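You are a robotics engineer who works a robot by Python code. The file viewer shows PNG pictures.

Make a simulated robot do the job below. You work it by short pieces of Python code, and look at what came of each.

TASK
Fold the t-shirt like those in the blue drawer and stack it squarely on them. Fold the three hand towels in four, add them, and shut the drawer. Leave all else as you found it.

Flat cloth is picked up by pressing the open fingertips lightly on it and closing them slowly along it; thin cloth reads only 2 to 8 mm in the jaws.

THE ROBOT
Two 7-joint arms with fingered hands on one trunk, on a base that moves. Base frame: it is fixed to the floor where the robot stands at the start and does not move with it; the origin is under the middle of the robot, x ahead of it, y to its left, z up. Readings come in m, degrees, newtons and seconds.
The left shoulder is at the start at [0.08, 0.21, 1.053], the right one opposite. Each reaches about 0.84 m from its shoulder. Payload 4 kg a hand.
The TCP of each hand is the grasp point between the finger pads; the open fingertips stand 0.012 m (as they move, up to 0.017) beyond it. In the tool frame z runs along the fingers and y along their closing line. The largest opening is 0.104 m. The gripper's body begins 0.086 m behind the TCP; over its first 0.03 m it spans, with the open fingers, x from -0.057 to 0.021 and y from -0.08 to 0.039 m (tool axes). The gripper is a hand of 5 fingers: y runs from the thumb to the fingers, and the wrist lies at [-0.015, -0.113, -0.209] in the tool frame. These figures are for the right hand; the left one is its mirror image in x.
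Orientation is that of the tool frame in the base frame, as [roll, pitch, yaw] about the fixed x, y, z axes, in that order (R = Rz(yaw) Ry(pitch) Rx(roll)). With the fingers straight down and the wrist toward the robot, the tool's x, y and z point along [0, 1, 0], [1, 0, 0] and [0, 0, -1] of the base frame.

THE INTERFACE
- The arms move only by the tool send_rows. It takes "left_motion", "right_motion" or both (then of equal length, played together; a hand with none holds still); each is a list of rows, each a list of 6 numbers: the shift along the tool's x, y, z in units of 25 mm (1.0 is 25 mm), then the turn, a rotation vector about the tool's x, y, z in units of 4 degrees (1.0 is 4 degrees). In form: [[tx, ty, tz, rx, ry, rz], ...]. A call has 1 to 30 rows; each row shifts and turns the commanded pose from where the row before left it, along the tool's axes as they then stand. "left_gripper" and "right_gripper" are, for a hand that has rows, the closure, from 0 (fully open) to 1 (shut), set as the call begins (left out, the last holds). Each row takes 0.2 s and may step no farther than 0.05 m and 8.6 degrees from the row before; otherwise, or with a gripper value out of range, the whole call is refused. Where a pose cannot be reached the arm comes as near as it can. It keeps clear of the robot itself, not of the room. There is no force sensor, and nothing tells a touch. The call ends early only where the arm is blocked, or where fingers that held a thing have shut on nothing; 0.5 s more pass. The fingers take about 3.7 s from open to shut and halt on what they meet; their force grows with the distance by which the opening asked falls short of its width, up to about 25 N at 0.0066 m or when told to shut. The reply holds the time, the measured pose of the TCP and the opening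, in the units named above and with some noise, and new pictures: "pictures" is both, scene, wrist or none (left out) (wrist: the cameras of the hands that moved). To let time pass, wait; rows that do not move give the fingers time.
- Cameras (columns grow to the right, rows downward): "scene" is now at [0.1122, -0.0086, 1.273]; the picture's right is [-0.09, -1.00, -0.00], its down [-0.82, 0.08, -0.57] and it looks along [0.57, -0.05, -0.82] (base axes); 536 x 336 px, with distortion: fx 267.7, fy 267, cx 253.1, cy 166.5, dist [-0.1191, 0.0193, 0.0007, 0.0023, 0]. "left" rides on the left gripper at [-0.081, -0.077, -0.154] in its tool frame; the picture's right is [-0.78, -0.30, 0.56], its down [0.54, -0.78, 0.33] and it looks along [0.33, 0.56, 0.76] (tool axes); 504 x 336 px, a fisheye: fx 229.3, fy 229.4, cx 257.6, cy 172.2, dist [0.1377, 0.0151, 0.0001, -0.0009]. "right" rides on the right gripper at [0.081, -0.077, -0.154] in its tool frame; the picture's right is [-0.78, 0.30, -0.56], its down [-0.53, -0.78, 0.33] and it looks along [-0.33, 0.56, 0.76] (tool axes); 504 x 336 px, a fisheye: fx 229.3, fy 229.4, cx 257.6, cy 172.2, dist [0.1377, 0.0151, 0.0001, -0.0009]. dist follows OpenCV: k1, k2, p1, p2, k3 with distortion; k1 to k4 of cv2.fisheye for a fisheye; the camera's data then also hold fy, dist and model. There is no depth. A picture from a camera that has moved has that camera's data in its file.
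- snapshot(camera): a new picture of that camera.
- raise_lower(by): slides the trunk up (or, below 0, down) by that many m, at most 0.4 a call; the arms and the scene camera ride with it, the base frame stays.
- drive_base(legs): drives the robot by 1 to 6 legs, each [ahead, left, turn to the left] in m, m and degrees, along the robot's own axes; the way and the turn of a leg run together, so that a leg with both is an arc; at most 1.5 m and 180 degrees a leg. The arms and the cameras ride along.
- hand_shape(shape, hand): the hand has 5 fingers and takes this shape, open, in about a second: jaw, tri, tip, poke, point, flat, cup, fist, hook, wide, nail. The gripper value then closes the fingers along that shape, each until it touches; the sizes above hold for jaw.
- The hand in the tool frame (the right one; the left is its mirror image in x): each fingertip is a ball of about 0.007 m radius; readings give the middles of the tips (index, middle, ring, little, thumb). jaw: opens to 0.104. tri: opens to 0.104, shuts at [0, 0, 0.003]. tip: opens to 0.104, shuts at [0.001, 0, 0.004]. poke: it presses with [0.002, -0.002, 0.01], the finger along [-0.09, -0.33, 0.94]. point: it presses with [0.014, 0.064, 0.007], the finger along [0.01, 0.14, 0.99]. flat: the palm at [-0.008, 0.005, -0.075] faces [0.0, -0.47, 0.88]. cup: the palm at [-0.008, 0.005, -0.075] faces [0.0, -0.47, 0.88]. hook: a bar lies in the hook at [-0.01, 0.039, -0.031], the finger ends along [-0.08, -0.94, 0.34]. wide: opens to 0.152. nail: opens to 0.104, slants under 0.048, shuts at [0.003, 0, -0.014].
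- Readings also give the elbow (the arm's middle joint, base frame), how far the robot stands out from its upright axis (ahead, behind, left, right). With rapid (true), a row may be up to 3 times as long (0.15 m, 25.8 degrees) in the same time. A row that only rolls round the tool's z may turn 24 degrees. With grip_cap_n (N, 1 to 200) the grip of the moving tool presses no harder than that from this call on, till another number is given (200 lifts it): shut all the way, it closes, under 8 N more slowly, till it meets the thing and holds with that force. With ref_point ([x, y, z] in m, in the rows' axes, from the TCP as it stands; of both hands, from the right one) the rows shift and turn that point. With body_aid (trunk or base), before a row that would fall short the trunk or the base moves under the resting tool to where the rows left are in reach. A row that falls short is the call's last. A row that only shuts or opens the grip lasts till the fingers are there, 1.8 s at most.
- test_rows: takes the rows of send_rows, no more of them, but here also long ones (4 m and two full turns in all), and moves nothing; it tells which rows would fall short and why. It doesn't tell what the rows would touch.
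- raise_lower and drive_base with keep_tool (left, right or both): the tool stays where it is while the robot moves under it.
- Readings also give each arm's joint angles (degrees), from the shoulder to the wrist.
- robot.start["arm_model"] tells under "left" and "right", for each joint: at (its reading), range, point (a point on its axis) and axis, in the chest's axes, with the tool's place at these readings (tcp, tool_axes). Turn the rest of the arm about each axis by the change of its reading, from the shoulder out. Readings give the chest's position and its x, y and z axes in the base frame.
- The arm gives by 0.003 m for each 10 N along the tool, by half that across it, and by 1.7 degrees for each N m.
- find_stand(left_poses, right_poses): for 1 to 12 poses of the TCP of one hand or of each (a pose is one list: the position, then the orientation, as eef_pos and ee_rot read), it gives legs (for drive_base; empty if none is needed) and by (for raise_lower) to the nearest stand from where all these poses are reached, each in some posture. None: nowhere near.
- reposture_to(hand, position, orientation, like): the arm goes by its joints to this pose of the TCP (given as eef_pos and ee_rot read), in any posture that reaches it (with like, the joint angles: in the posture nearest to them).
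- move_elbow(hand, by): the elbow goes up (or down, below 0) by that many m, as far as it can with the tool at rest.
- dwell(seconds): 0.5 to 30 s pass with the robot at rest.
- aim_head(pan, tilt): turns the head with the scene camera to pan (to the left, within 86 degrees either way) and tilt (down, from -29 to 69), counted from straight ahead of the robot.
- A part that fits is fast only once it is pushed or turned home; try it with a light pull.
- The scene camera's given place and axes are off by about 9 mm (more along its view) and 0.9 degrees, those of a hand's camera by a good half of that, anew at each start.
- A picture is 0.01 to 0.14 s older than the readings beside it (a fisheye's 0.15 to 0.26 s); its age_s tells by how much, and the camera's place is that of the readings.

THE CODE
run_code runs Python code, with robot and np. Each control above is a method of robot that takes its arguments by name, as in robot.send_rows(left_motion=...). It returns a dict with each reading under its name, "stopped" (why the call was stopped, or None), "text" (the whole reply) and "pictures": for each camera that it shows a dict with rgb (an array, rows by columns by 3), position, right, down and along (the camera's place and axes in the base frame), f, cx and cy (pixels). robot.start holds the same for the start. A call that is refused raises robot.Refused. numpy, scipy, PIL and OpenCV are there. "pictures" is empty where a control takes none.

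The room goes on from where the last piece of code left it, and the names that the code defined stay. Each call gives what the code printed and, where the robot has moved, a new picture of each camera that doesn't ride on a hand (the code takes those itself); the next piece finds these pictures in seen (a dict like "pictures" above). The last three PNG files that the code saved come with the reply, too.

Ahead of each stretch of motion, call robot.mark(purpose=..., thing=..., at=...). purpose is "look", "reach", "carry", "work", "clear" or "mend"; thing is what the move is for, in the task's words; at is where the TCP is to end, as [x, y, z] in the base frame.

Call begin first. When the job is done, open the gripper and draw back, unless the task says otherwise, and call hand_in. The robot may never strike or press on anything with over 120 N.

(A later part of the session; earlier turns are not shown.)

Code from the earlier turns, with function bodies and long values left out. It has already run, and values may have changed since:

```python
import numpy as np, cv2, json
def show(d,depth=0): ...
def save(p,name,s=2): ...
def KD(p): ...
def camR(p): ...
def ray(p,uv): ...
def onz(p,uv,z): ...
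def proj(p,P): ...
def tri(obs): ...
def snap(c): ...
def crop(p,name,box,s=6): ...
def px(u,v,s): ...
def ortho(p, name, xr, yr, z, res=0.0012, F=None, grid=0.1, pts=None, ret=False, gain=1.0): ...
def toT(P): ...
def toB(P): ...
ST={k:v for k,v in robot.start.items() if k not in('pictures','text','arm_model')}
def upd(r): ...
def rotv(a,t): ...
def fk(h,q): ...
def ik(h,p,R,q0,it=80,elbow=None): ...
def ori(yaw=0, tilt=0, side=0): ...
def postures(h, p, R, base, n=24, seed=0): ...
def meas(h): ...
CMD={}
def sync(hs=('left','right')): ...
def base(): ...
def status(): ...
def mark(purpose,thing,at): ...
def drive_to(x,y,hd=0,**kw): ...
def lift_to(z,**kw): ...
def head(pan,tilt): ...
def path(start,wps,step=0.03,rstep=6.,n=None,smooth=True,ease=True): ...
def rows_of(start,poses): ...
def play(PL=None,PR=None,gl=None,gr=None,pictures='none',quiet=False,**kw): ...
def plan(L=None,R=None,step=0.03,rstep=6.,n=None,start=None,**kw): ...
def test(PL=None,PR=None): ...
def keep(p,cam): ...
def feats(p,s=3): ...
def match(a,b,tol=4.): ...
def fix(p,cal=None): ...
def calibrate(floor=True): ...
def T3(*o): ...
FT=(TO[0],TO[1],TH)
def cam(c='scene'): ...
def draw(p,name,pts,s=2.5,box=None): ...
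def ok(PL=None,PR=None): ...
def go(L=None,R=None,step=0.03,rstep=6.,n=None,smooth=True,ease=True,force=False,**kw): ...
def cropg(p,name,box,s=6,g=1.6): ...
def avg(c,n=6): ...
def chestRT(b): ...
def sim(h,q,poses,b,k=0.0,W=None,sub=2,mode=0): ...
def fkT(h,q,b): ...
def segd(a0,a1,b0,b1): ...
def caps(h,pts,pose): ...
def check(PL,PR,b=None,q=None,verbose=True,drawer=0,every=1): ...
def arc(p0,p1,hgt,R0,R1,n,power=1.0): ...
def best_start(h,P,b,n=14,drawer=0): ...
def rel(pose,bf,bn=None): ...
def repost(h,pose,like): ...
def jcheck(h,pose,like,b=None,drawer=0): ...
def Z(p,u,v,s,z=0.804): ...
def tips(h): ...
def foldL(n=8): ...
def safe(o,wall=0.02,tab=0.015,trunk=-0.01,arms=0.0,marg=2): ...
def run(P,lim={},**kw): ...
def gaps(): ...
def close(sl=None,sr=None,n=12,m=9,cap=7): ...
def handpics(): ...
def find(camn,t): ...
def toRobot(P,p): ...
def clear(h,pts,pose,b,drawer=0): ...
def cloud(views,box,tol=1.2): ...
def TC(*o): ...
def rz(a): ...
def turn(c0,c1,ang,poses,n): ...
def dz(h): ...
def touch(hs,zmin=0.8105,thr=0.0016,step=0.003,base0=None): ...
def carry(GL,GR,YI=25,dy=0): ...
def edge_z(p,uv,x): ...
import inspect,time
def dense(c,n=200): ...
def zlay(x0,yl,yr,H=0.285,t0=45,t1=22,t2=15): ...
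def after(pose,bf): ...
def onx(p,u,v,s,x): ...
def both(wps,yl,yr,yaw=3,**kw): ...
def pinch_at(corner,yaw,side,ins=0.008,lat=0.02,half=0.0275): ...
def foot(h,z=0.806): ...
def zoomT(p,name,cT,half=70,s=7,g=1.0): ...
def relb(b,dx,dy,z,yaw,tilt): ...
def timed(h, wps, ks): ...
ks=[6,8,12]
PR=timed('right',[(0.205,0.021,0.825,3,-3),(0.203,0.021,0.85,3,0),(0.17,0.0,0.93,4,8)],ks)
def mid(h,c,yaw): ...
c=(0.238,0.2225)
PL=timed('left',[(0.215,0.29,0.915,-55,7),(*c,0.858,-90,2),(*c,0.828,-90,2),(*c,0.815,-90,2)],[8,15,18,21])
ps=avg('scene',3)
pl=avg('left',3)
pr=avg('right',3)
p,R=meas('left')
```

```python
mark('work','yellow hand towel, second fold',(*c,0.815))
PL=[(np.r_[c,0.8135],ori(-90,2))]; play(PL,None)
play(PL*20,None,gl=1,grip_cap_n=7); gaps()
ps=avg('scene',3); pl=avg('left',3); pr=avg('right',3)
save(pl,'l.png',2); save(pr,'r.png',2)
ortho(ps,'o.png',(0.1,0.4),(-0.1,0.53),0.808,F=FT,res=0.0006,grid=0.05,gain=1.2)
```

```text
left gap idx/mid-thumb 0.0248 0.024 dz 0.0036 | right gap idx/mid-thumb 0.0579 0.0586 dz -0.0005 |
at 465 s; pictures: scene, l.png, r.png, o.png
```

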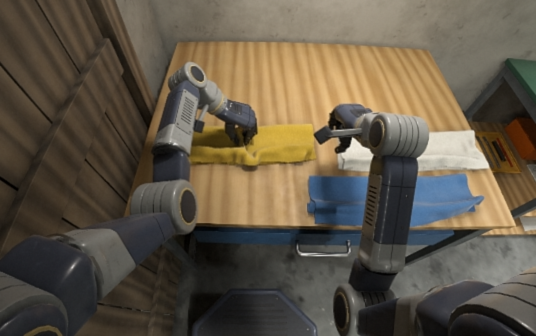

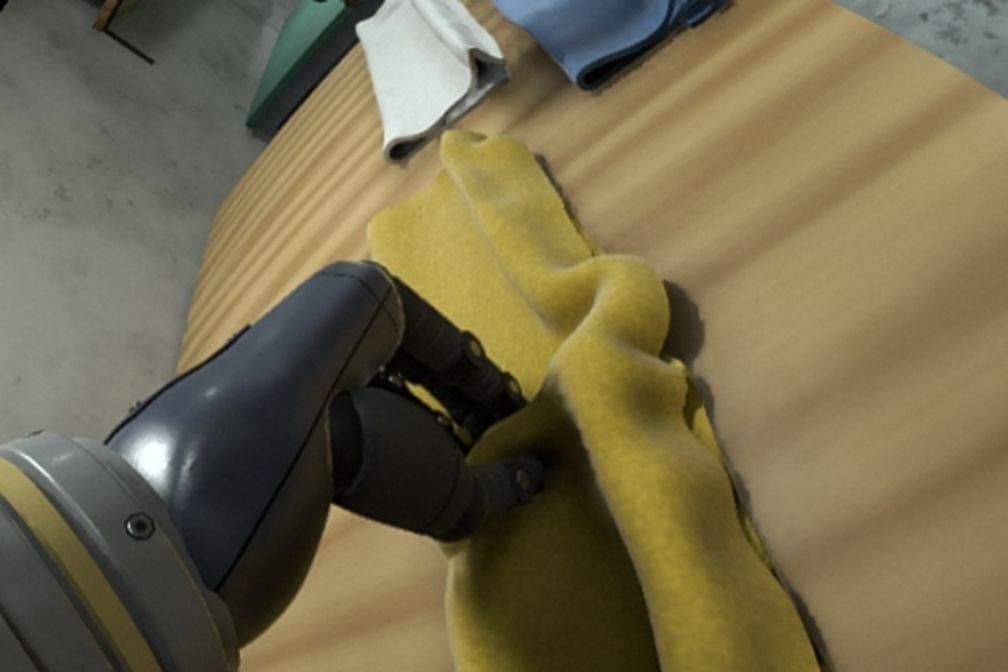

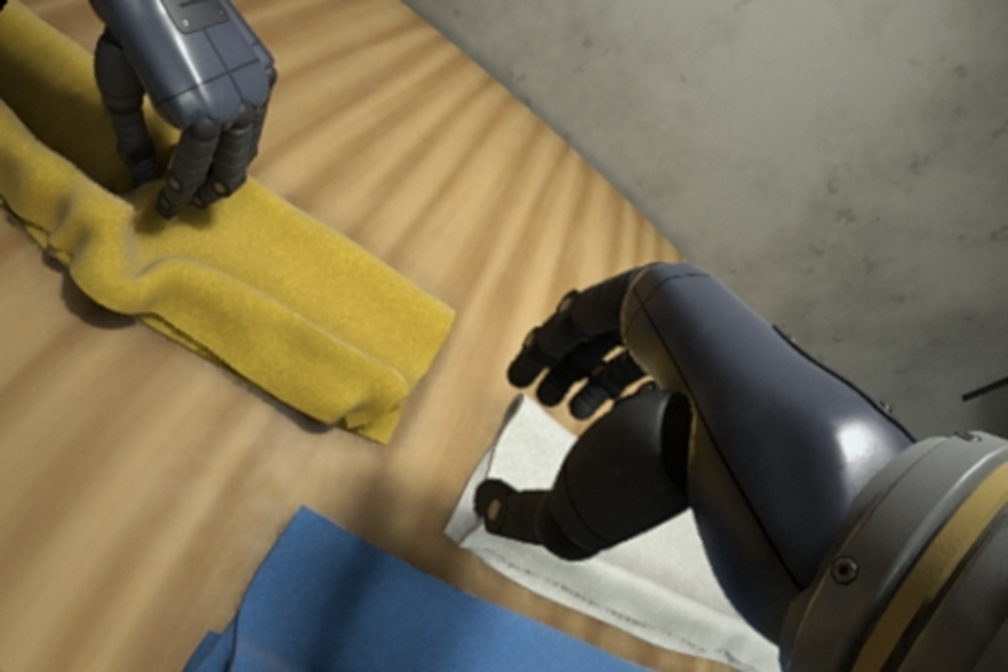

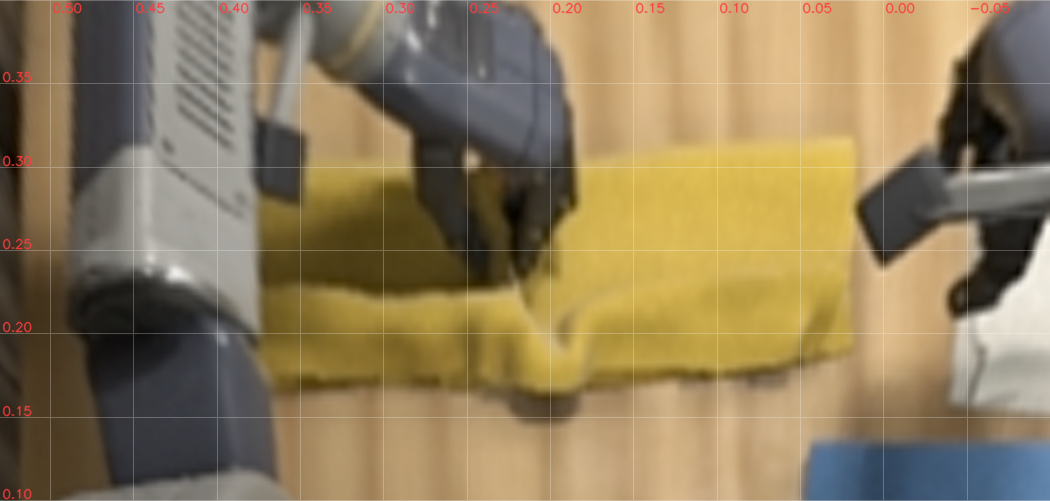

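```python
PL=timed('left',[(0.238,0.2225,0.86,-90,2),(0.236,0.2225,0.97,-85,10),(0.225,0.226,1.045,-70,20),(0.19,0.26,1.07,-25,27)],[4,11,16,24])
mark('work','yellow hand towel, second fold',(0.19,0.26,1.07))
run((PL,None),gl=1,grip_cap_n=18); gaps(); status()
time.sleep(1.5)
ps=avg('scene',3); pl=avg('left',3); pr=avg('right',3)
save(pl,'l.png',2); save(pr,'r.png',2); save(ps,'s.png',2)
```

```text
left {'err': 0.0, 'wall': 0.121, 'tab': 0.061, 'trunk': 0.137, 'marg': 8, 'dq': 7, 'q': [-33, 31, 29, 117, 10, -86, -22], 'elb': [-0.142, 0.308, 0.955]}
right {'err': 0.0, 'wall': 0.472, 'tab': 0.166, 'trunk': 0.149, 'marg': 33, 'dq': 0, 'q': [-17, 14, 19, 114, 0, -82, -7], 'elb': [-0.203, -0.006, 0.925]}
arms 0.153
left gap idx/mid-thumb 0.0153 0.0191 dz 0.0002 | right gap idx/mid-thumb 0.0579 0.0586 dz -0.0008 | 
t 470.1 base [-0.331  0.179  0.7    1.22 ] stands [0.56, 0.27, 0.3, 0.29]
left [0.1903 0.2601 1.0702] z [ 0.41 -0.19 -0.89] y [ 0.81 -0.38  0.45] w 0.0 err [0.0003 0.0001 0.0002] q [-38, 32, 35, 118, 8, -87, -25] elb [-0.14  0.29  0.96]
right [ 0.1696 -0.0011  0.9292] z [ 0.14  0.01 -0.99] y [0.99 0.07 0.14] w 0.0429 err [-0.0004 -0.0011 -0.0008] q [-18, 14, 20, 114, 0, -82, -7] elb [-0.2  -0.01  0.92]
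at 473 s; pictures: scene, l.png, r.png, s.png
```

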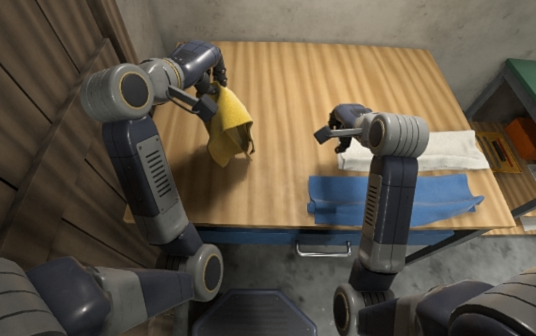

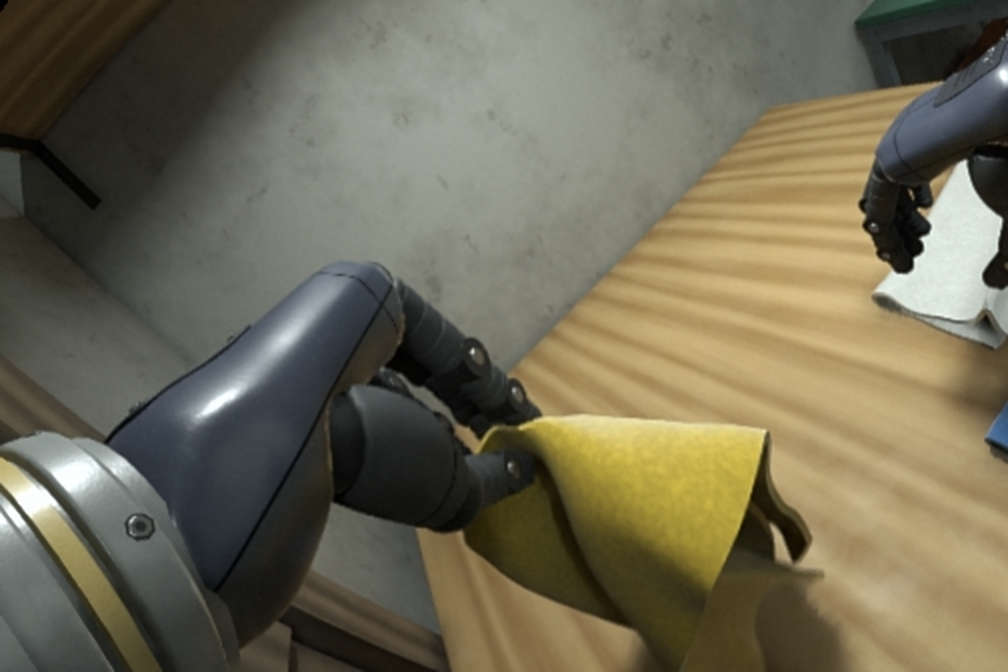

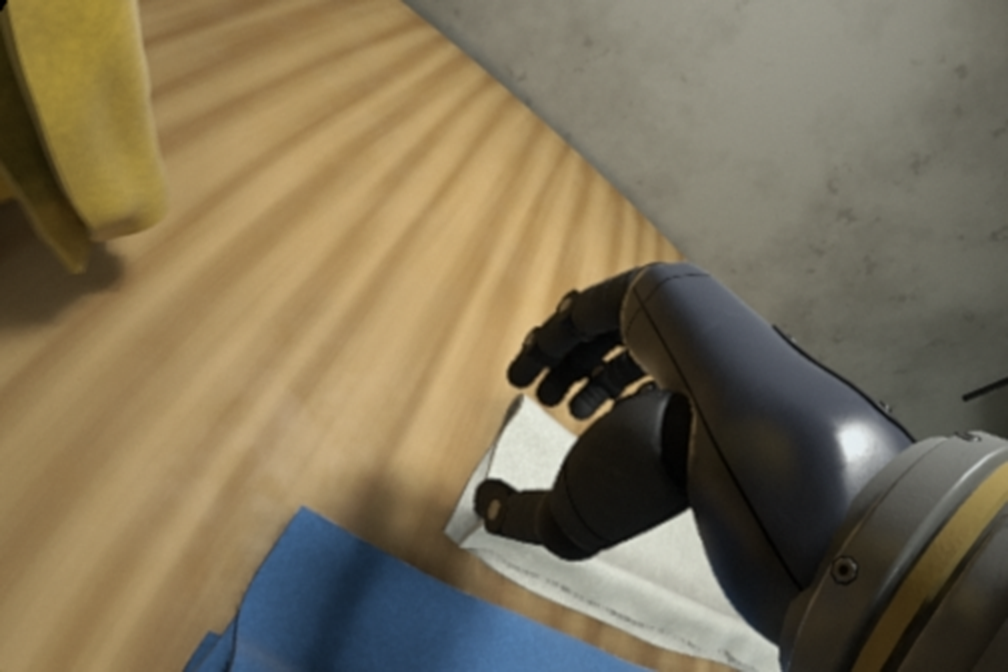

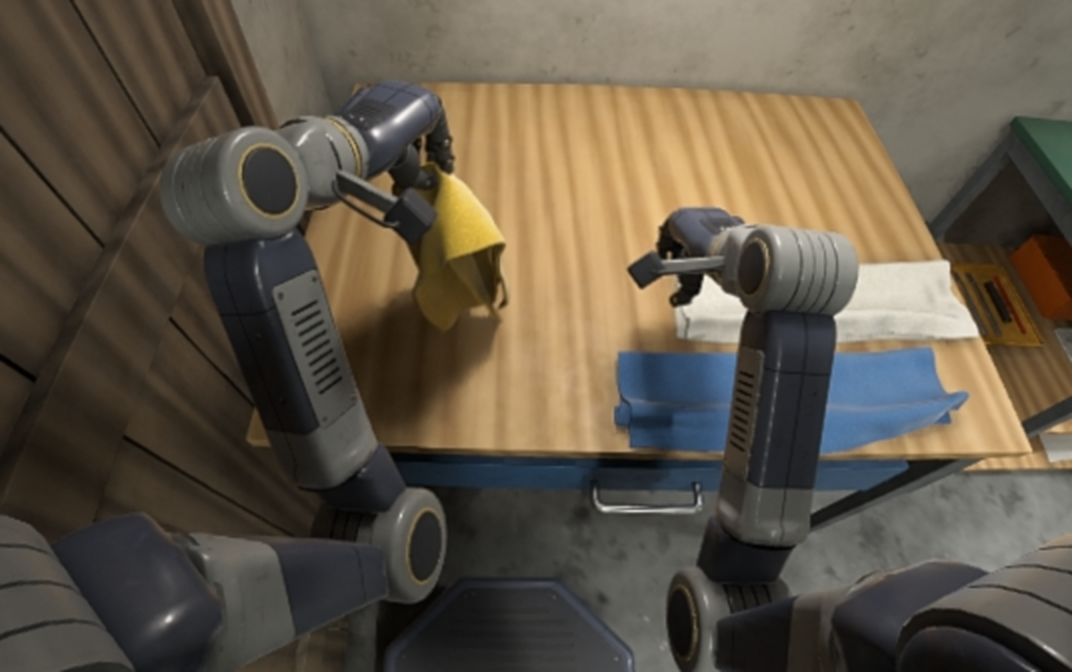

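```python
ps=avg('scene',12); cropg(ps,'c.png',(185,65,285,180),9,1.4)
pl=avg('left',6); cropg(pl,'l.png',(210,180,430,336),5,1.3)
print(T3((pl,768,430,2),(ps,505,243,2)))
print(T3((pr,80,273,2),(ps,500,320,2)), T3((pl,822,573,2),(ps,500,320,2)))
```

```text
(array([0.1284, 0.1935, 1.0308]), [[0.1, 0.1], [0.0, -0.0]])
(array([0.1532, 0.2011, 0.8511]), [[0.3, -1.1], [0.2, 0.4]]) (array([0.1435, 0.2003, 0.869 ]), [[-0.0, 0.7], [0.3, -0.2]])
at 474 s; pictures: c.png, l.png
```

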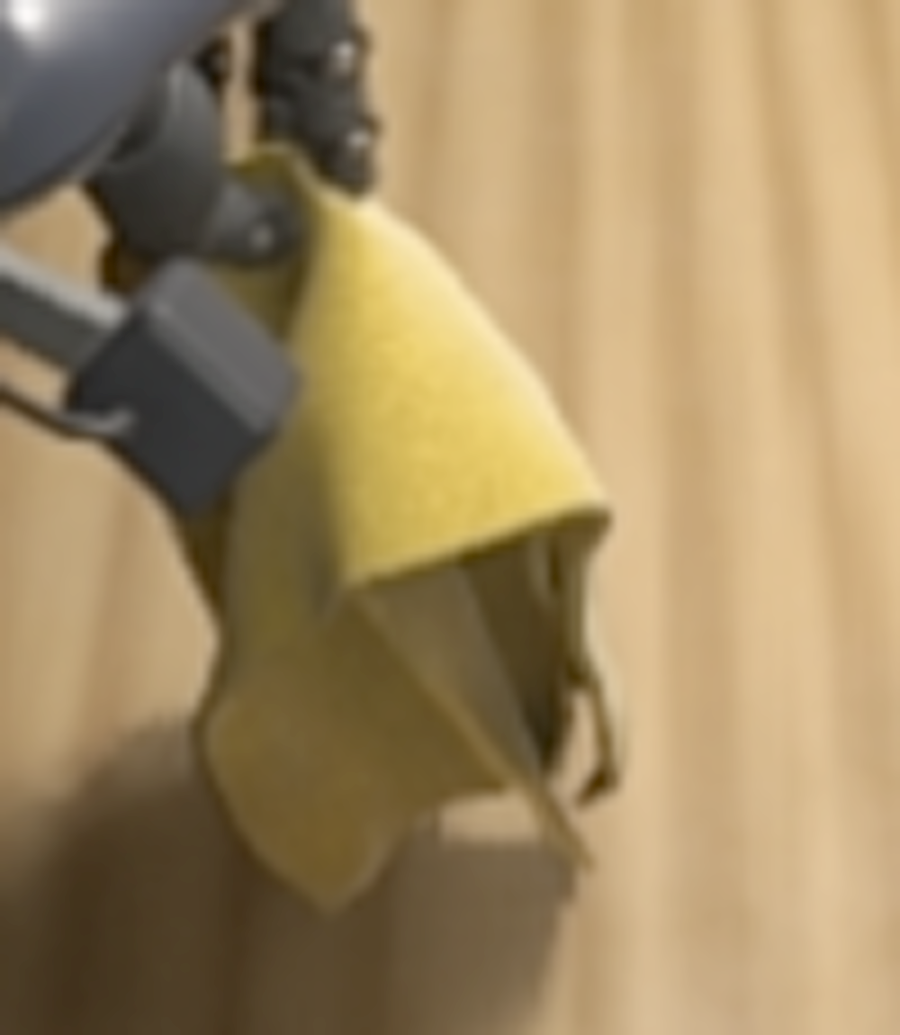

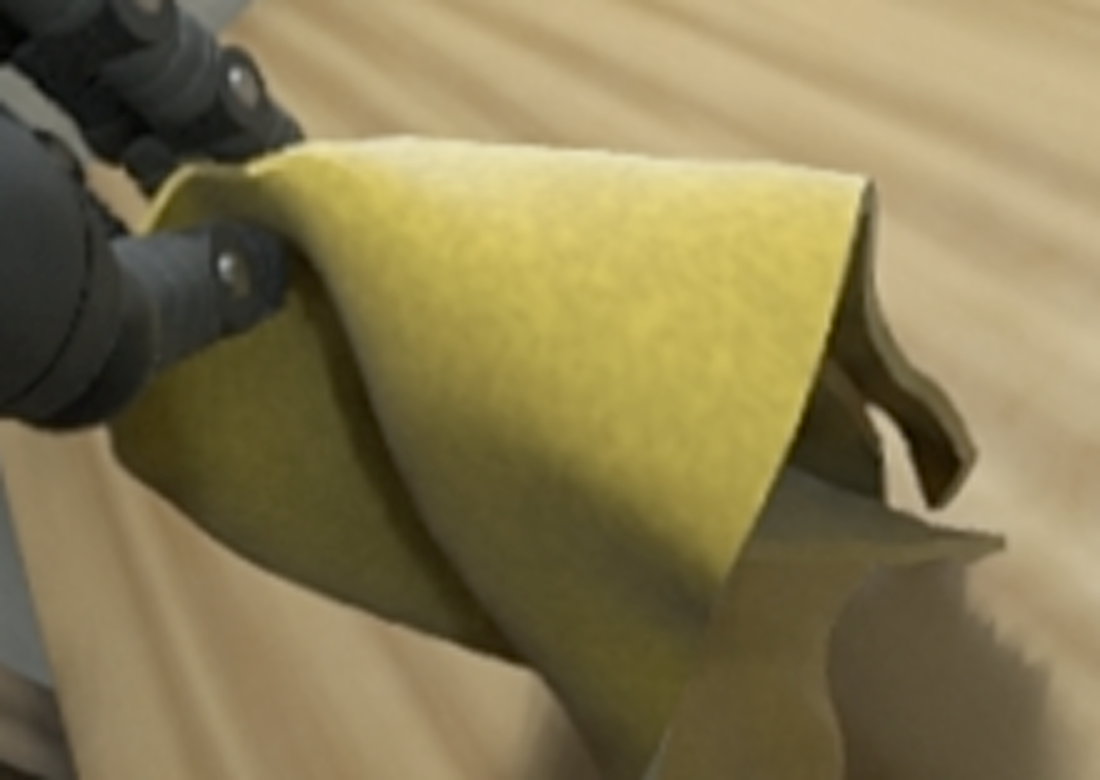

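```python
cropg(ps,'c.png',(280,225,370,270),10,1.3)
print(Z(ps,600,510,2,0.7145),Z(ps,646,511,2,0.7145),Z(ps,695,510,2,0.7145), 'front top', Z(ps,646,461,2,0.765))
bf=(-0.43,0.12,0,1.22)
st={h:after(CMD[h],bf) for h in('left','right')}; print(st['left'][0],st['right'][0])
bar=np.array([-0.045,0,0.7145]); G=bar+[0.0035,0.012,-0.003]; Rg=ori(0,50); zt=Rg[:,2]
PR=path(st['right'],[((-0.07,-0.02,0.90),ori(0,30)),(G-0.07*zt+[-0.01,0,0.0],Rg),(G-0.03*zt,Rg),(G,Rg)],step=0.025)
o=check([st['left']]*len(PR),PR,b=bf,drawer=0.02)
b2=(-0.73,0.12,0,1.22); G2=G-[0.30,0,0]
PR2=path((G2,Rg),[(G2-[0.105,0,0],Rg)],step=0.015)
sl=(st['left'][0]-[0.3,0,0],st['left'][1])
o2=check([sl]*len(PR2),PR2,b=b2,q={h:o[h]['q'] for h in('left','right')},drawer=0.32)
```

```text
[-0.0539  0.0664  0.7145] [-0.055   0.0053  0.7145] [-0.054  -0.0609  0.7145] front top [-0.0026  0.0114  0.765 ]
[0.09223097 0.19439287 1.0697    ] [ 0.06905604 -0.06534339  0.9297    ]
left {'err': 0.0, 'wall': 0.181, 'tab': 0.228, 'trunk': 0.133, 'marg': 29, 'dq': 1, 'q': [-36, 32, 33, 117, 8, -86, -24], 'elb': [-0.24, 0.236, 0.958]}
right {'err': 0.0, 'wall': 0.453, 'tab': 0.054, 'trunk': 0.048, 'marg': 14, 'dq': 37, 'q': [-33, -20, -7, 68, -128, -54, 143], 'elb': [-0.453, -0.157, 0.946]}
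arms 0.078
left {'err': 0.0, 'wall': 0.181, 'tab': 0.231, 'trunk': 0.134, 'marg': 29, 'dq': 0, 'q': [-36, 32, 33, 117, 9, -86, -24], 'elb': [-0.54, 0.238, 0.957]}
right {'err': 0.0, 'wall': 0.453, 'tab': 0.062, 'trunk': 0.09, 'marg': 30, 'dq': 2, 'q': [-35, -30, -19, 70, -124, -69, 141], 'elb': [-0.784, -0.19, 0.97]}
arms 0.169
at 474 s; pictures: c.png
```

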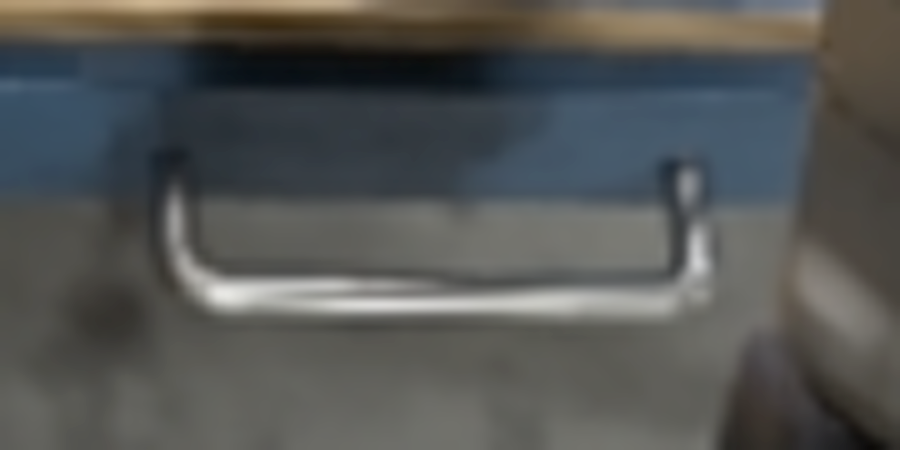

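```python
bar=np.array([-0.05,0,0.7145])
for bx,by in ((-0.46,0.12),(-0.51,0.12),(-0.51,0.17),(-0.55,0.12)):
  for tl,yw in ((50,0),(40,0),(33,0),(40,12)):
    bf=(bx,by,0,1.22); st={h:after(CMD[h],bf) for h in('left','right')}
    G=bar+[0.003,0.012,-0.003]; Rg=ori(yw,tl); zt=Rg[:,2]
    PR=path(st['right'],[((-0.08,-0.02,0.89),ori(yw,25)),(G-0.07*zt+[-0.01,0,0.0],Rg),(G-0.03*zt,Rg),(G,Rg)],step=0.025)
    o=check([st['left']]*len(PR),PR,b=bf,drawer=0.02,verbose=False)
    d=bx+0.76; b2=(-0.76,by,0,1.22); G2=G-[d,0,0]
    PR2=path((G2,Rg),[((-0.447,G[1],G[2]),Rg)],step=0.015); sl=(st['left'][0]-[d,0,0],st['left'][1])
    o2=check([sl]*len(PR2),PR2,b=b2,q={h:o[h]['q'] for h in('left','right')},drawer=d,verbose=False)
    f=lambda o:(round(o['right']['err'],3),round(o['right']['trunk'],2),round(o['right']['marg']),round(o['right']['dq']),o['right']['q'].round().astype(int).tolist(),round(o['arms'],2))
    print(bx,by,tl,yw,f(o),f(o2))
```

```text
-0.46 0.12 50 0 (np.float64(0.0), np.float64(0.07), 17, 35, [-34, -17, -3, 66, -129, -51, 143], np.float64(0.08)) (np.float64(0.0), np.float64(0.11), 29, 2, [-36, -27, -15, 70, -123, -66, 141], np.float64(0.17))
-0.46 0.12 40 0 (np.float64(0.0), np.float64(0.08), 17, 25, [-26, -20, -6, 77, -118, -36, 129], np.float64(0.08)) (np.float64(0.0), np.float64(0.12), 34, 2, [-31, -32, -14, 81, -117, -51, 132], np.float64(0.15))
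-0.46 0.12 33 0 (np.float64(0.0), np.float64(0.08), 17, 17, [-16, -21, -10, 83, -106, -26, 113], np.float64(0.08)) (np.float64(0.0), np.float64(0.12), 32, 2, [-25, -34, -14, 88, -111, -40, 122], np.float64(0.13))
-0.46 0.12 40 12 (np.float64(0.0), np.float64(0.08), 17, 11, [0, -23, -9, 78, -10, 21, 5], np.float64(0.11)) (np.float64(0.0), np.float64(0.06), 28, 2, [1, -38, -8, 83, -10, 32, 2], np.float64(0.17))
-0.51 0.12 50 0 (np.float64(0.0), np.float64(0.1), 24, 31, [-35, -10, 4, 62, -133, -45, 145], np.float64(0.09)) (np.float64(0.0), np.float64(0.12), 27, 2, [-39, -27, -14, 70, -121, -66, 140], np.float64(0.17))
-0.51 0.12 40 0 (np.float64(0.0), np.float64(0.1), 23, 24, [-26, -13, -1, 72, -118, -31, 128], np.float64(0.09)) (np.float64(0.0), np.float64(0.12), 34, 2, [-33, -32, -14, 81, -116, -52, 131], np.float64(0.15))
-0.51 0.12 33 0 (np.float64(0.0), np.float64(0.1), 23, 15, [-17, -13, -7, 78, -99, -23, 106], np.float64(0.09)) (np.float64(0.0), np.float64(0.12), 32, 2, [-28, -34, -13, 88, -109, -41, 121], np.float64(0.13))
-0.51 0.12 40 12 (np.float64(0.0), np.float64(0.1), 24, 13, [-4, -14, -6, 73, -5, 18, 3], np.float64(0.12)) (np.float64(0.0), np.float64(0.07), 28, 2, [-2, -38, -8, 83, -5, 32, -2], np.float64(0.17))
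-0.51 0.17 50 0 (np.float64(0.0), np.float64(-0.0), 23, 16, [41, -18, -29, 64, -20, 38, 7], np.float64(0.14)) (np.float64(0.0), np.float64(-0.02), 28, 3, [28, -38, -7, 72, -27, 54, 11], np.float64(0.2))
-0.51 0.17 40 0 (np.float64(0.0), np.float64(0.01), 23, 14, [40, -20, -29, 74, -29, 20, 15], np.float64(0.14)) (np.float64(0.0), np.float64(-0.03), 24, 3, [27, -42, -8, 83, -33, 38, 17], np.float64(0.18))
-0.51 0.17 33 0 (np.float64(0.0), np.float64(0.04), 22, 14, [35, -19, -28, 80, -37, 8, 26], np.float64(0.14)) (np.float64(0.0), np.float64(-0.03), 23, 3, [26, -43, -9, 90, -39, 26, 23], np.float64(0.17))
-0.51 0.17 40 12 (np.float64(0.0), np.float64(0.11), 24, 13, [-58, -21, 33, 74, 33, 21, -17], np.float64(0.16)) (np.float64(0.0), np.float64(0.15), 26, 4, [-39, -40, 4, 83, 39, 38, -24], np.float64(0.21))
-0.55 0.12 50 0 (np.float64(0.0), np.float64(0.12), 23, 32, [-35, -4, 9, 57, -139, -41, 149], np.float64(0.11)) (np.float64(0.0), np.float64(0.12), 24, 3, [-40, -27, -14, 70, -120, -67, 140], np.float64(0.17))
-0.55 0.12 40 0 (np.float64(0.0), np.float64(0.12), 29, 22, [-27, -6, 3, 68, -120, -27, 129], np.float64(0.11)) (np.float64(0.0), np.float64(0.12), 34, 2, [-34, -32, -13, 81, -115, -52, 131], np.float64(0.15))
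-0.55 0.12 33 0 (np.float64(0.0), np.float64(0.12), 29, 14, [-19, -6, -2, 73, -95, -20, 103], np.float64(0.12)) (np.float64(0.0), np.float64(0.12), 32, 2, [-30, -34, -13, 88, -107, -43, 120], np.float64(0.13))
-0.55 0.12 40 12 (np.float64(0.0), np.float64(0.11), 29, 12, [-14, -7, 2, 68, -2, 16, 2], np.float64(0.14)) (np.float64(0.0), np.float64(0.09), 28, 3, [-7, -38, -8, 83, 4, 32, -7], np.float64(0.17))
at 474 s; pictures: none, as the robot has not moved
```

```python
mark('reach','blue drawer, its handle',(-0.048,0.012,0.712))
drive_to(-0.51,0.135,0); status()
for yw in (6,8,10,12):
    Rg=ori(yw,44); zt=Rg[:,2]; G=bar+[0.002,0.012,-0.003]
    PR=path(CMD['right'],[((-0.09,-0.025,0.87),ori(yw,28)),(G-0.07*zt+[-0.008,0,0.0],Rg),(G-0.045*zt,Rg)],step=0.022)
    o=check([CMD['left']]*len(PR),PR,drawer=0.02,verbose=False); print(yw,f(o))
```

```text
t 475.9 base [-0.513  0.135  0.     1.22 ] stands [0.56, 0.27, 0.3, 0.29]
left [0.0123 0.2107 1.0696] z [ 0.41 -0.19 -0.89] y [ 0.8  -0.39  0.45] w 0.0 err [0. 0. 0.] q [-38, 32, 35, 118, 8, -87, -25] elb [-0.32  0.25  0.96]
right [-0.0109 -0.0497  0.9291] z [ 0.14  0.   -0.99] y [0.99 0.06 0.14] w 0.0429 err [0. 0. 0.] q [-18, 14, 20, 114, 0, -82, -7] elb [-0.38 -0.05  0.92]
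6 (np.float64(0.0), np.float64(0.03), 24, 12, [20, -24, -18, 81, -21, 23, 10], np.float64(0.13))
8 (np.float64(0.0), np.float64(0.07), 24, 12, [5, -23, -10, 82, -10, 22, 5], np.float64(0.13))
10 (np.float64(0.0), np.float64(0.1), 24, 12, [-9, -22, -1, 82, 1, 21, -1], np.float64(0.14))
12 (np.float64(0.0), np.float64(0.11), 25, 12, [-24, -22, 8, 81, 11, 22, -6], np.float64(0.15))
at 476 s; pictures: scene
```

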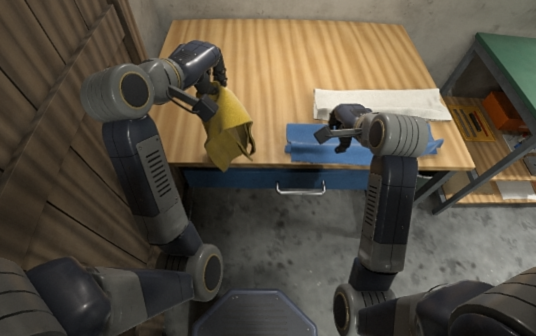

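```python
Rg=ori(10,44); zt=Rg[:,2]; G=bar+[0.002,0.012,-0.003]
PR=path(CMD['right'],[((-0.09,-0.025,0.87),ori(10,28)),(G-0.07*zt+[-0.008,0,0.0],Rg),(G-0.045*zt,Rg)],step=0.022)
run((None,PR),lim=dict(drawer=0.02),gr=0.7); status()
ps=avg('scene',4); pr=avg('right',4)
pts=[(-0.05,y,0.7145) for y in (-0.06,-0.03,0,0.03,0.06)]+[(-0.018,y,0.7145) for y in(-0.066,0.066)]
draw(pr,'r.png',pts,2.5,(100,100,400,300)); draw(ps,'s.png',pts,6,(240,150,380,230))
```

```text
left {'err': 0.0, 'wall': 0.166, 'tab': 0.294, 'trunk': 0.131, 'marg': 28, 'dq': 0, 'q': [-37, 32, 35, 118, 8, -87, -25], 'elb': [-0.325, 0.247, 0.959]}
right {'err': 0.0, 'wall': 0.488, 'tab': 0.085, 'trunk': 0.1, 'marg': 24, 'dq': 12, 'q': [-9, -22, -1, 82, 1, 21, -1], 'elb': [-0.564, -0.096, 0.95]}
arms 0.139
t 482.1 base [-0.513  0.135  0.     1.22 ] stands [0.56, 0.27, 0.3, 0.28]
left [0.0122 0.2109 1.0699] z [ 0.41 -0.19 -0.89] y [ 0.8  -0.39  0.45] w 0.0 err [-0.0001  0.0002  0.0003] q [-38, 32, 35, 118, 8, -87, -25] elb [-0.32  0.25  0.96]
right [-0.0788  0.0068  0.7442] z [ 0.69  0.12 -0.72] y [0.71 0.13 0.7 ] w 0.0313 err [-0.      0.0002  0.0003] q [-9, -23, -1, 82, 1, 22, -1] elb [-0.56 -0.09  0.95]
at 482 s; pictures: scene, r.png, s.png
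```

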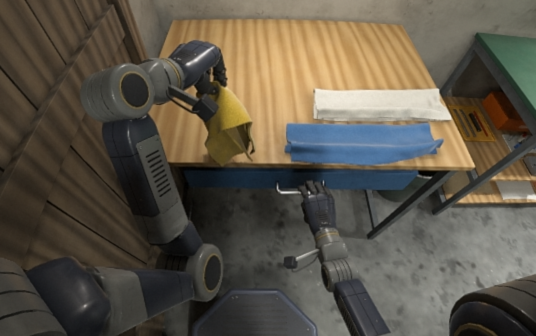

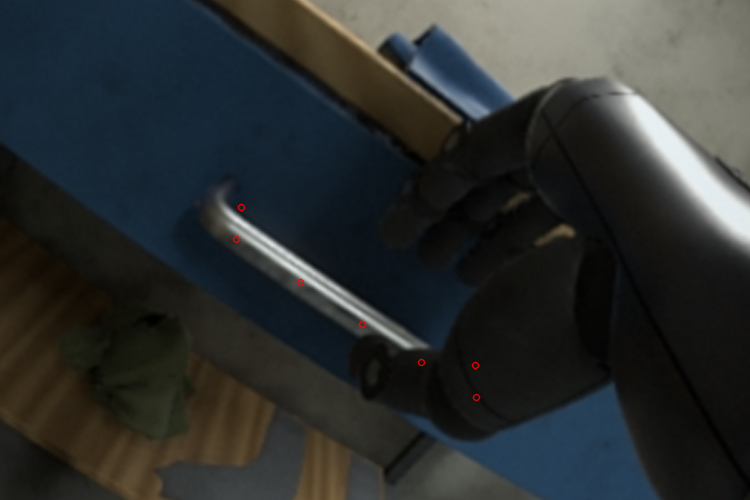

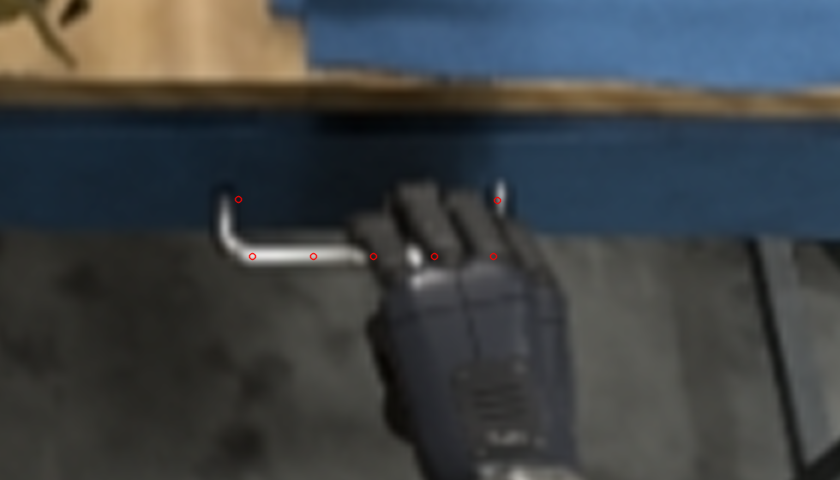

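```python
G=np.array([-0.0465,0.012,0.7135])
PR=path(CMD['right'],[(G,Rg)],step=0.012)
play(None,PR); status()
play(None,[PR[-1]]*7,gr=1,grip_cap_n=200); status(); gaps()
pr=avg('right',3); cropg(pr,'r.png',(120,110,400,300),3,1.8)
```

```text
t 483.5 base [-0.513  0.135  0.     1.22 ] stands [0.56, 0.27, 0.3, 0.28]
left [0.0124 0.2109 1.0698] z [ 0.41 -0.19 -0.89] y [ 0.8  -0.39  0.45] w 0.0 err [0.0001 0.0003 0.0002] q [-38, 32, 35, 118, 8, -87, -25] elb [-0.32  0.25  0.96]
right [-0.0467  0.0117  0.7135] z [ 0.69  0.12 -0.72] y [0.71 0.13 0.7 ] w 0.0313 err [-0.0002 -0.0003  0.    ] q [-9, -15, -1, 71, 1, 25, -1] elb [-0.53 -0.09  0.94]
t 486.5 base [-0.513  0.135  0.     1.22 ] stands [0.56, 0.27, 0.3, 0.28]
left [0.013  0.2106 1.0696] z [ 0.41 -0.19 -0.89] y [ 0.8  -0.39  0.45] w 0.0 err [ 0.0007 -0.0001  0.    ] q [-38, 32, 35, 118, 8, -87, -25] elb [-0.32  0.25  0.96]
right [-0.0455  0.0107  0.7096] z [ 0.68  0.11 -0.72] y [0.71 0.13 0.69] w 0.0027 err [ 0.001  -0.0013 -0.0039] q [-9, -15, -1, 71, 0, 25, -1] elb [-0.52 -0.09  0.94]
left gap idx/mid-thumb 0.0153 0.0191 dz 0.0 | right gap idx/mid-thumb 0.0116 0.008 dz -0.0039 |
at 487 s; pictures: scene, r.png
```

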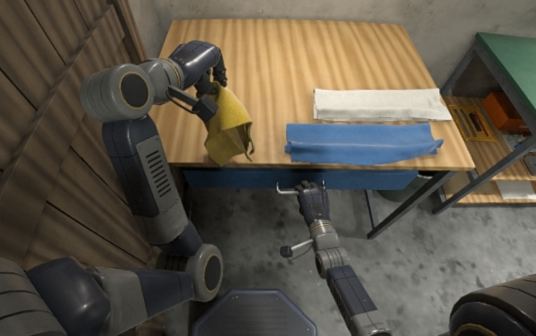

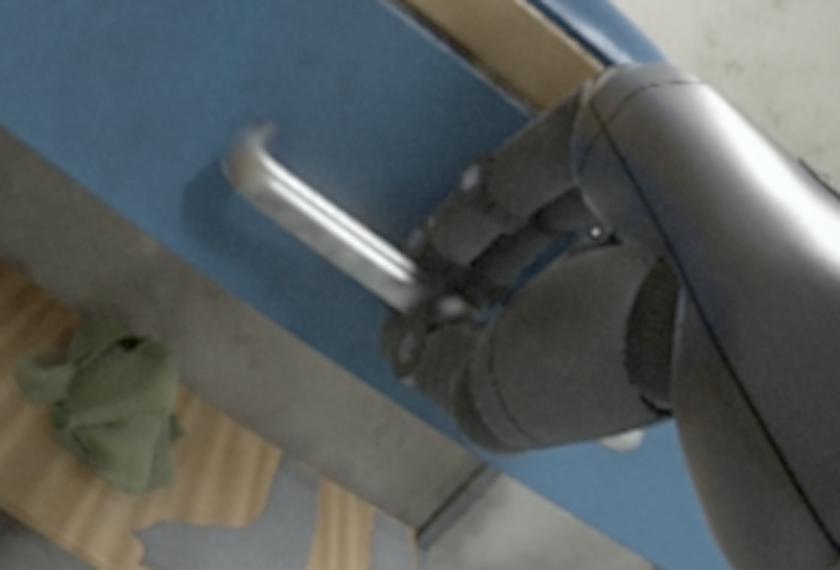

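```python
mark('work','blue drawer, pulling it open',(-0.44,0.012,0.7135))
b1=base().copy()
drive_to(-0.745,0.135,0); status(); gaps()
d=base()[:2]-b1[:2]; print('moved',d,'expected TCP',G+np.r_[d,0])
```

```text
t 489.0 base [-0.737  0.138  0.2    1.22 ] stands [0.56, 0.27, 0.3, 0.28]
left [-0.2188  0.212   1.0697] z [ 0.41 -0.19 -0.89] y [ 0.8  -0.39  0.45] w 0.0 err [0. 0. 0.] q [-38, 32, 35, 118, 8, -87, -25] elb [-0.55  0.25  0.96]
right [-0.2765  0.0111  0.7081] z [ 0.68  0.12 -0.72] y [0.71 0.13 0.69] w 0.0011 err [0. 0. 0.] q [-9, -15, -1, 70, 1, 25, -1] elb [-0.75 -0.09  0.94]
left gap idx/mid-thumb 0.0153 0.0191 dz 0.0 | right gap idx/mid-thumb 0.0094 0.0042 dz 0.0 | 
moved [-0.22413212  0.00361132] expected TCP [-0.27063212  0.01561132  0.7135    ]
at 489 s; pictures: scene
```

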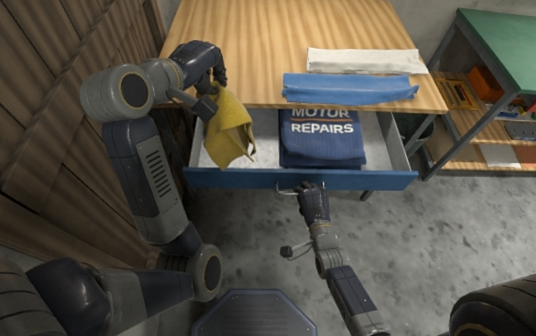

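```python
p0,R0=CMD['right']
PR=path(CMD['right'],[(p0-[0.16,0,0],R0)],step=0.016)
run((None,PR),lim=dict(drawer=0.24)); status(); gaps()
ps=avg('scene',4); save(ps,'s.png',2)
ortho(ps,'o.png',(-0.5,0.05),(-0.4,0.4),0.672,F=FT,res=0.0008,grid=0.05,gain=1.2)
```

```text
left {'err': 0.0, 'wall': 0.162, 'tab': 0.305, 'trunk': 0.131, 'marg': 28, 'dq': 0, 'q': [-37, 32, 35, 118, 8, -87, -25], 'elb': [-0.55, 0.251, 0.959]}
right {'err': 0.0, 'wall': 0.483, 'tab': 0.069, 'trunk': 0.087, 'marg': 28, 'dq': 3, 'q': [-6, -38, -6, 78, 2, 41, -5], 'elb': [-0.859, -0.095, 0.998]}
arms 0.187
t 494.7 base [-0.737  0.138  0.2    1.22 ] stands [0.56, 0.27, 0.3, 0.29]
left [-0.2182  0.2126  1.0691] z [ 0.41 -0.19 -0.89] y [ 0.8  -0.39  0.45] w 0.0 err [ 0.0007  0.0007 -0.0006] q [-38, 32, 35, 118, 8, -87, -25] elb [-0.55  0.25  0.96]
right [-0.4313  0.0127  0.706 ] z [ 0.68  0.12 -0.73] y [0.71 0.13 0.69] w 0.0 err [ 0.0052  0.0016 -0.0021] q [-6, -38, -6, 78, 2, 40, -6] elb [-0.86 -0.1   1.  ]
left gap idx/mid-thumb 0.0153 0.0191 dz -0.0006 | right gap idx/mid-thumb 0.0097 0.0027 dz -0.0021 |
at 495 s; pictures: scene, s.png, o.png
```

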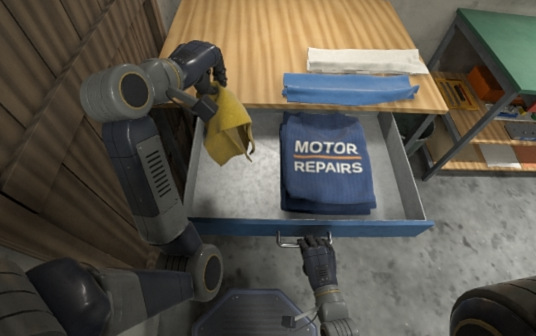

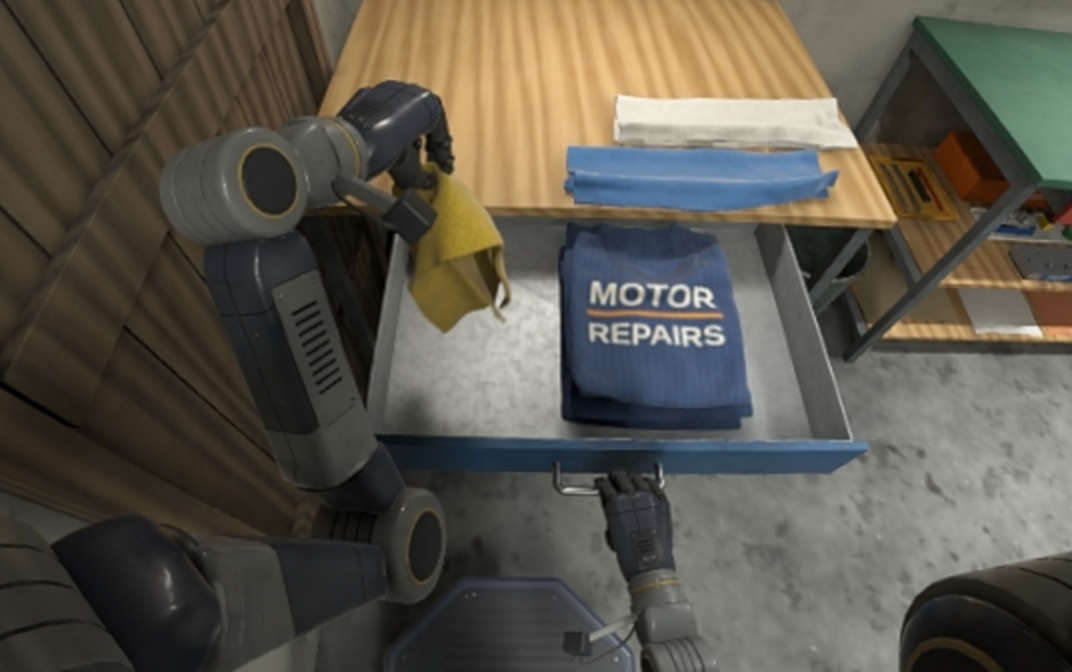

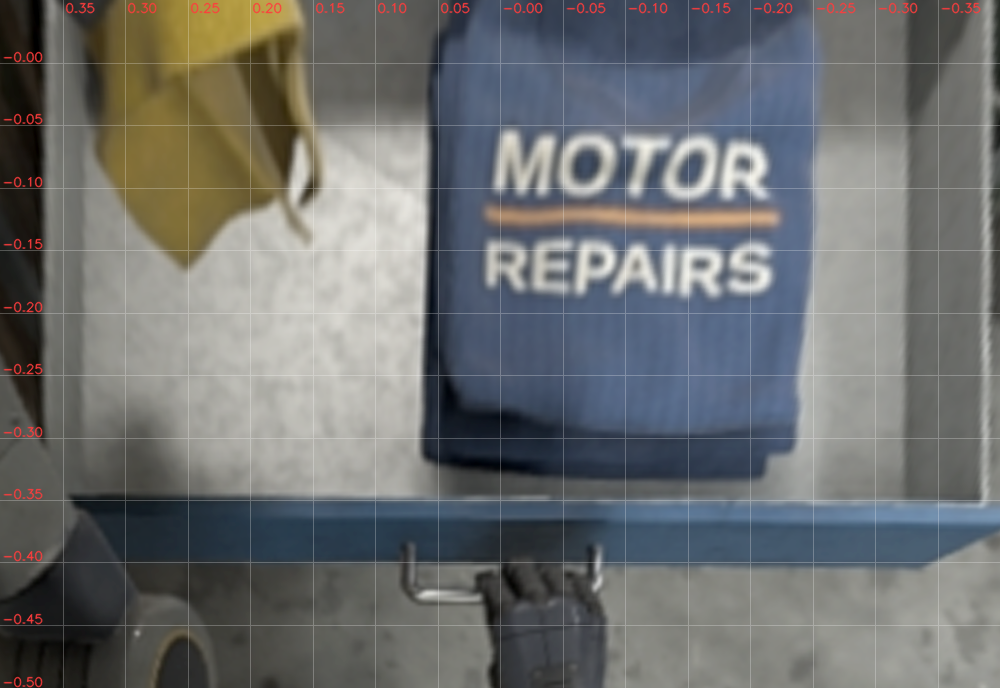

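```python
DRW=0.412
p0,R0=meas('right'); zt=R0[:,2]
for yw,yy in ((10,-0.03),(10,-0.08),(5,-0.08),(14,-0.03)):
    PR=path((p0,R0),[(p0-0.05*zt,R0),((-0.455,(p0[1]+yy)/2,0.83),ori(yw,30)),((-0.36,yy,0.94),ori(yw,12))],step=0.025)
    o=check([CMD['left']]*len(PR),PR,drawer=DRW,verbose=False); print(yw,yy,f(o),round(o['right']['tab'],3))
PL=timed('left',[(-0.33,0.205,0.96,-5,22),(-0.345,0.205,0.905,0,18),(-0.325,0.205,0.885,0,15),(-0.245,0.205,0.845,0,8),(-0.15,0.205,0.76,0,0),(-0.10,0.205,0.70,0,-8)],[8,12,14,19,25,30])
o=check(PL,[PR[-1]]*len(PL),drawer=DRW,q={'left':ST['left_joints'] if 'left_joints' in ST else o['left']['q'],'right':o['right']['q']})
```

```text
10 -0.03 (np.float64(0.0), np.float64(0.04), 7, 16, [-11, -13, 10, 138, 8, -76, -6], np.float64(0.13)) 0.055
10 -0.08 (np.float64(0.0), np.float64(0.06), 6, 16, [-49, -22, 57, 136, 26, -73, -4], np.float64(0.16)) 0.055
5 -0.08 (np.float64(0.0), np.float64(0.04), 6, 17, [-20, -14, 31, 137, 16, -76, -8], np.float64(0.15)) 0.055
14 -0.03 (np.float64(0.0), np.float64(0.06), 8, 16, [-30, -14, 30, 137, 15, -76, -7], np.float64(0.14)) 0.055
left {'err': 0.0, 'wall': 0.099, 'tab': 0.063, 'trunk': 0.071, 'marg': 16, 'dq': 10, 'q': [-22, 48, 29, 25, -29, -42, 14], 'elb': [-0.469, 0.261, 1.006]}
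right {'err': 0.0, 'wall': 0.523, 'tab': 0.204, 'trunk': 0.089, 'marg': 10, 'dq': 0, 'q': [-29, -14, 30, 137, 15, -76, -8], 'elb': [-0.74, -0.105, 0.933]}
arms 0.061
at 495 s; pictures: none, as the robot has not moved
```

```python
mark('clear','blue drawer, its handle',(-0.26,-0.09,0.95))
play(None,[CMD['right']]*5,gr=0.6,grip_cap_n=200); sync(('right',)); gaps()
p0,R0=CMD['right']; zt=R0[:,2]
PR=path((p0,R0),[(p0-0.05*zt,R0),((-0.445,-0.02,0.83),ori(10,30)),((-0.36,-0.06,0.92),ori(12,18)),((-0.26,-0.09,0.95),ori(14,10))],n=18)
PL=timed('left',[(-0.225,0.213,1.065,-15,25),(-0.30,0.215,0.99,0,18),(-0.325,0.215,0.935,0,14)],[5,13,18])
mark('carry','yellow hand towel, into the blue drawer',(-0.095,0.215,0.70))
run((PL,PR),lim=dict(drawer=DRW),gl=1,grip_cap_n=18); status(); gaps()
time.sleep(1.5)
ps=avg('scene',4); pl=avg('left',3); pr=avg('right',3)
save(pl,'l.png',2); save(pr,'r.png',2); save(ps,'s.png',2)
```

```text
left gap idx/mid-thumb 0.0153 0.0191 dz -0.0001 | right gap idx/mid-thumb 0.0563 0.0564 dz 0.0 | 
left {'err': 0.0, 'wall': 0.149, 'tab': 0.177, 'trunk': 0.081, 'marg': 20, 'dq': 5, 'q': [-61, 0, 26, 126, -26, -81, 28], 'elb': [-0.677, 0.363, 0.921]}
right {'err': 0.0, 'wall': 0.483, 'tab': 0.061, 'trunk': 0.065, 'marg': 10, 'dq': 13, 'q': [-32, 22, 55, 117, 11, -92, -37], 'elb': [-0.58, -0.003, 0.939]}
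arms 0.11
t 502.3 base [-0.737  0.138  0.2    1.22 ] stands [0.54, 0.27, 0.3, 0.33]
left [-0.3254  0.2157  0.9358] z [ 0.24 -0.   -0.97] y [0.97 0.   0.24] w 0.0 err [-0.0004  0.0007  0.0008] q [-61, 0, 26, 126, -26, -81, 28] elb [-0.68  0.36  0.92]
right [-0.2606 -0.089   0.9502] z [ 0.17  0.04 -0.98] y [0.96 0.24 0.17] w 0.0427 err [-0.0006  0.001   0.0002] q [-30, 21, 52, 117, 11, -92, -35] elb [-0.59 -0.01  0.94]
left gap idx/mid-thumb 0.0149 0.0178 dz 0.0008 | right gap idx/mid-thumb 0.0563 0.0564 dz 0.0002 |
at 503 s; pictures: scene, l.png, r.png, s.png
```

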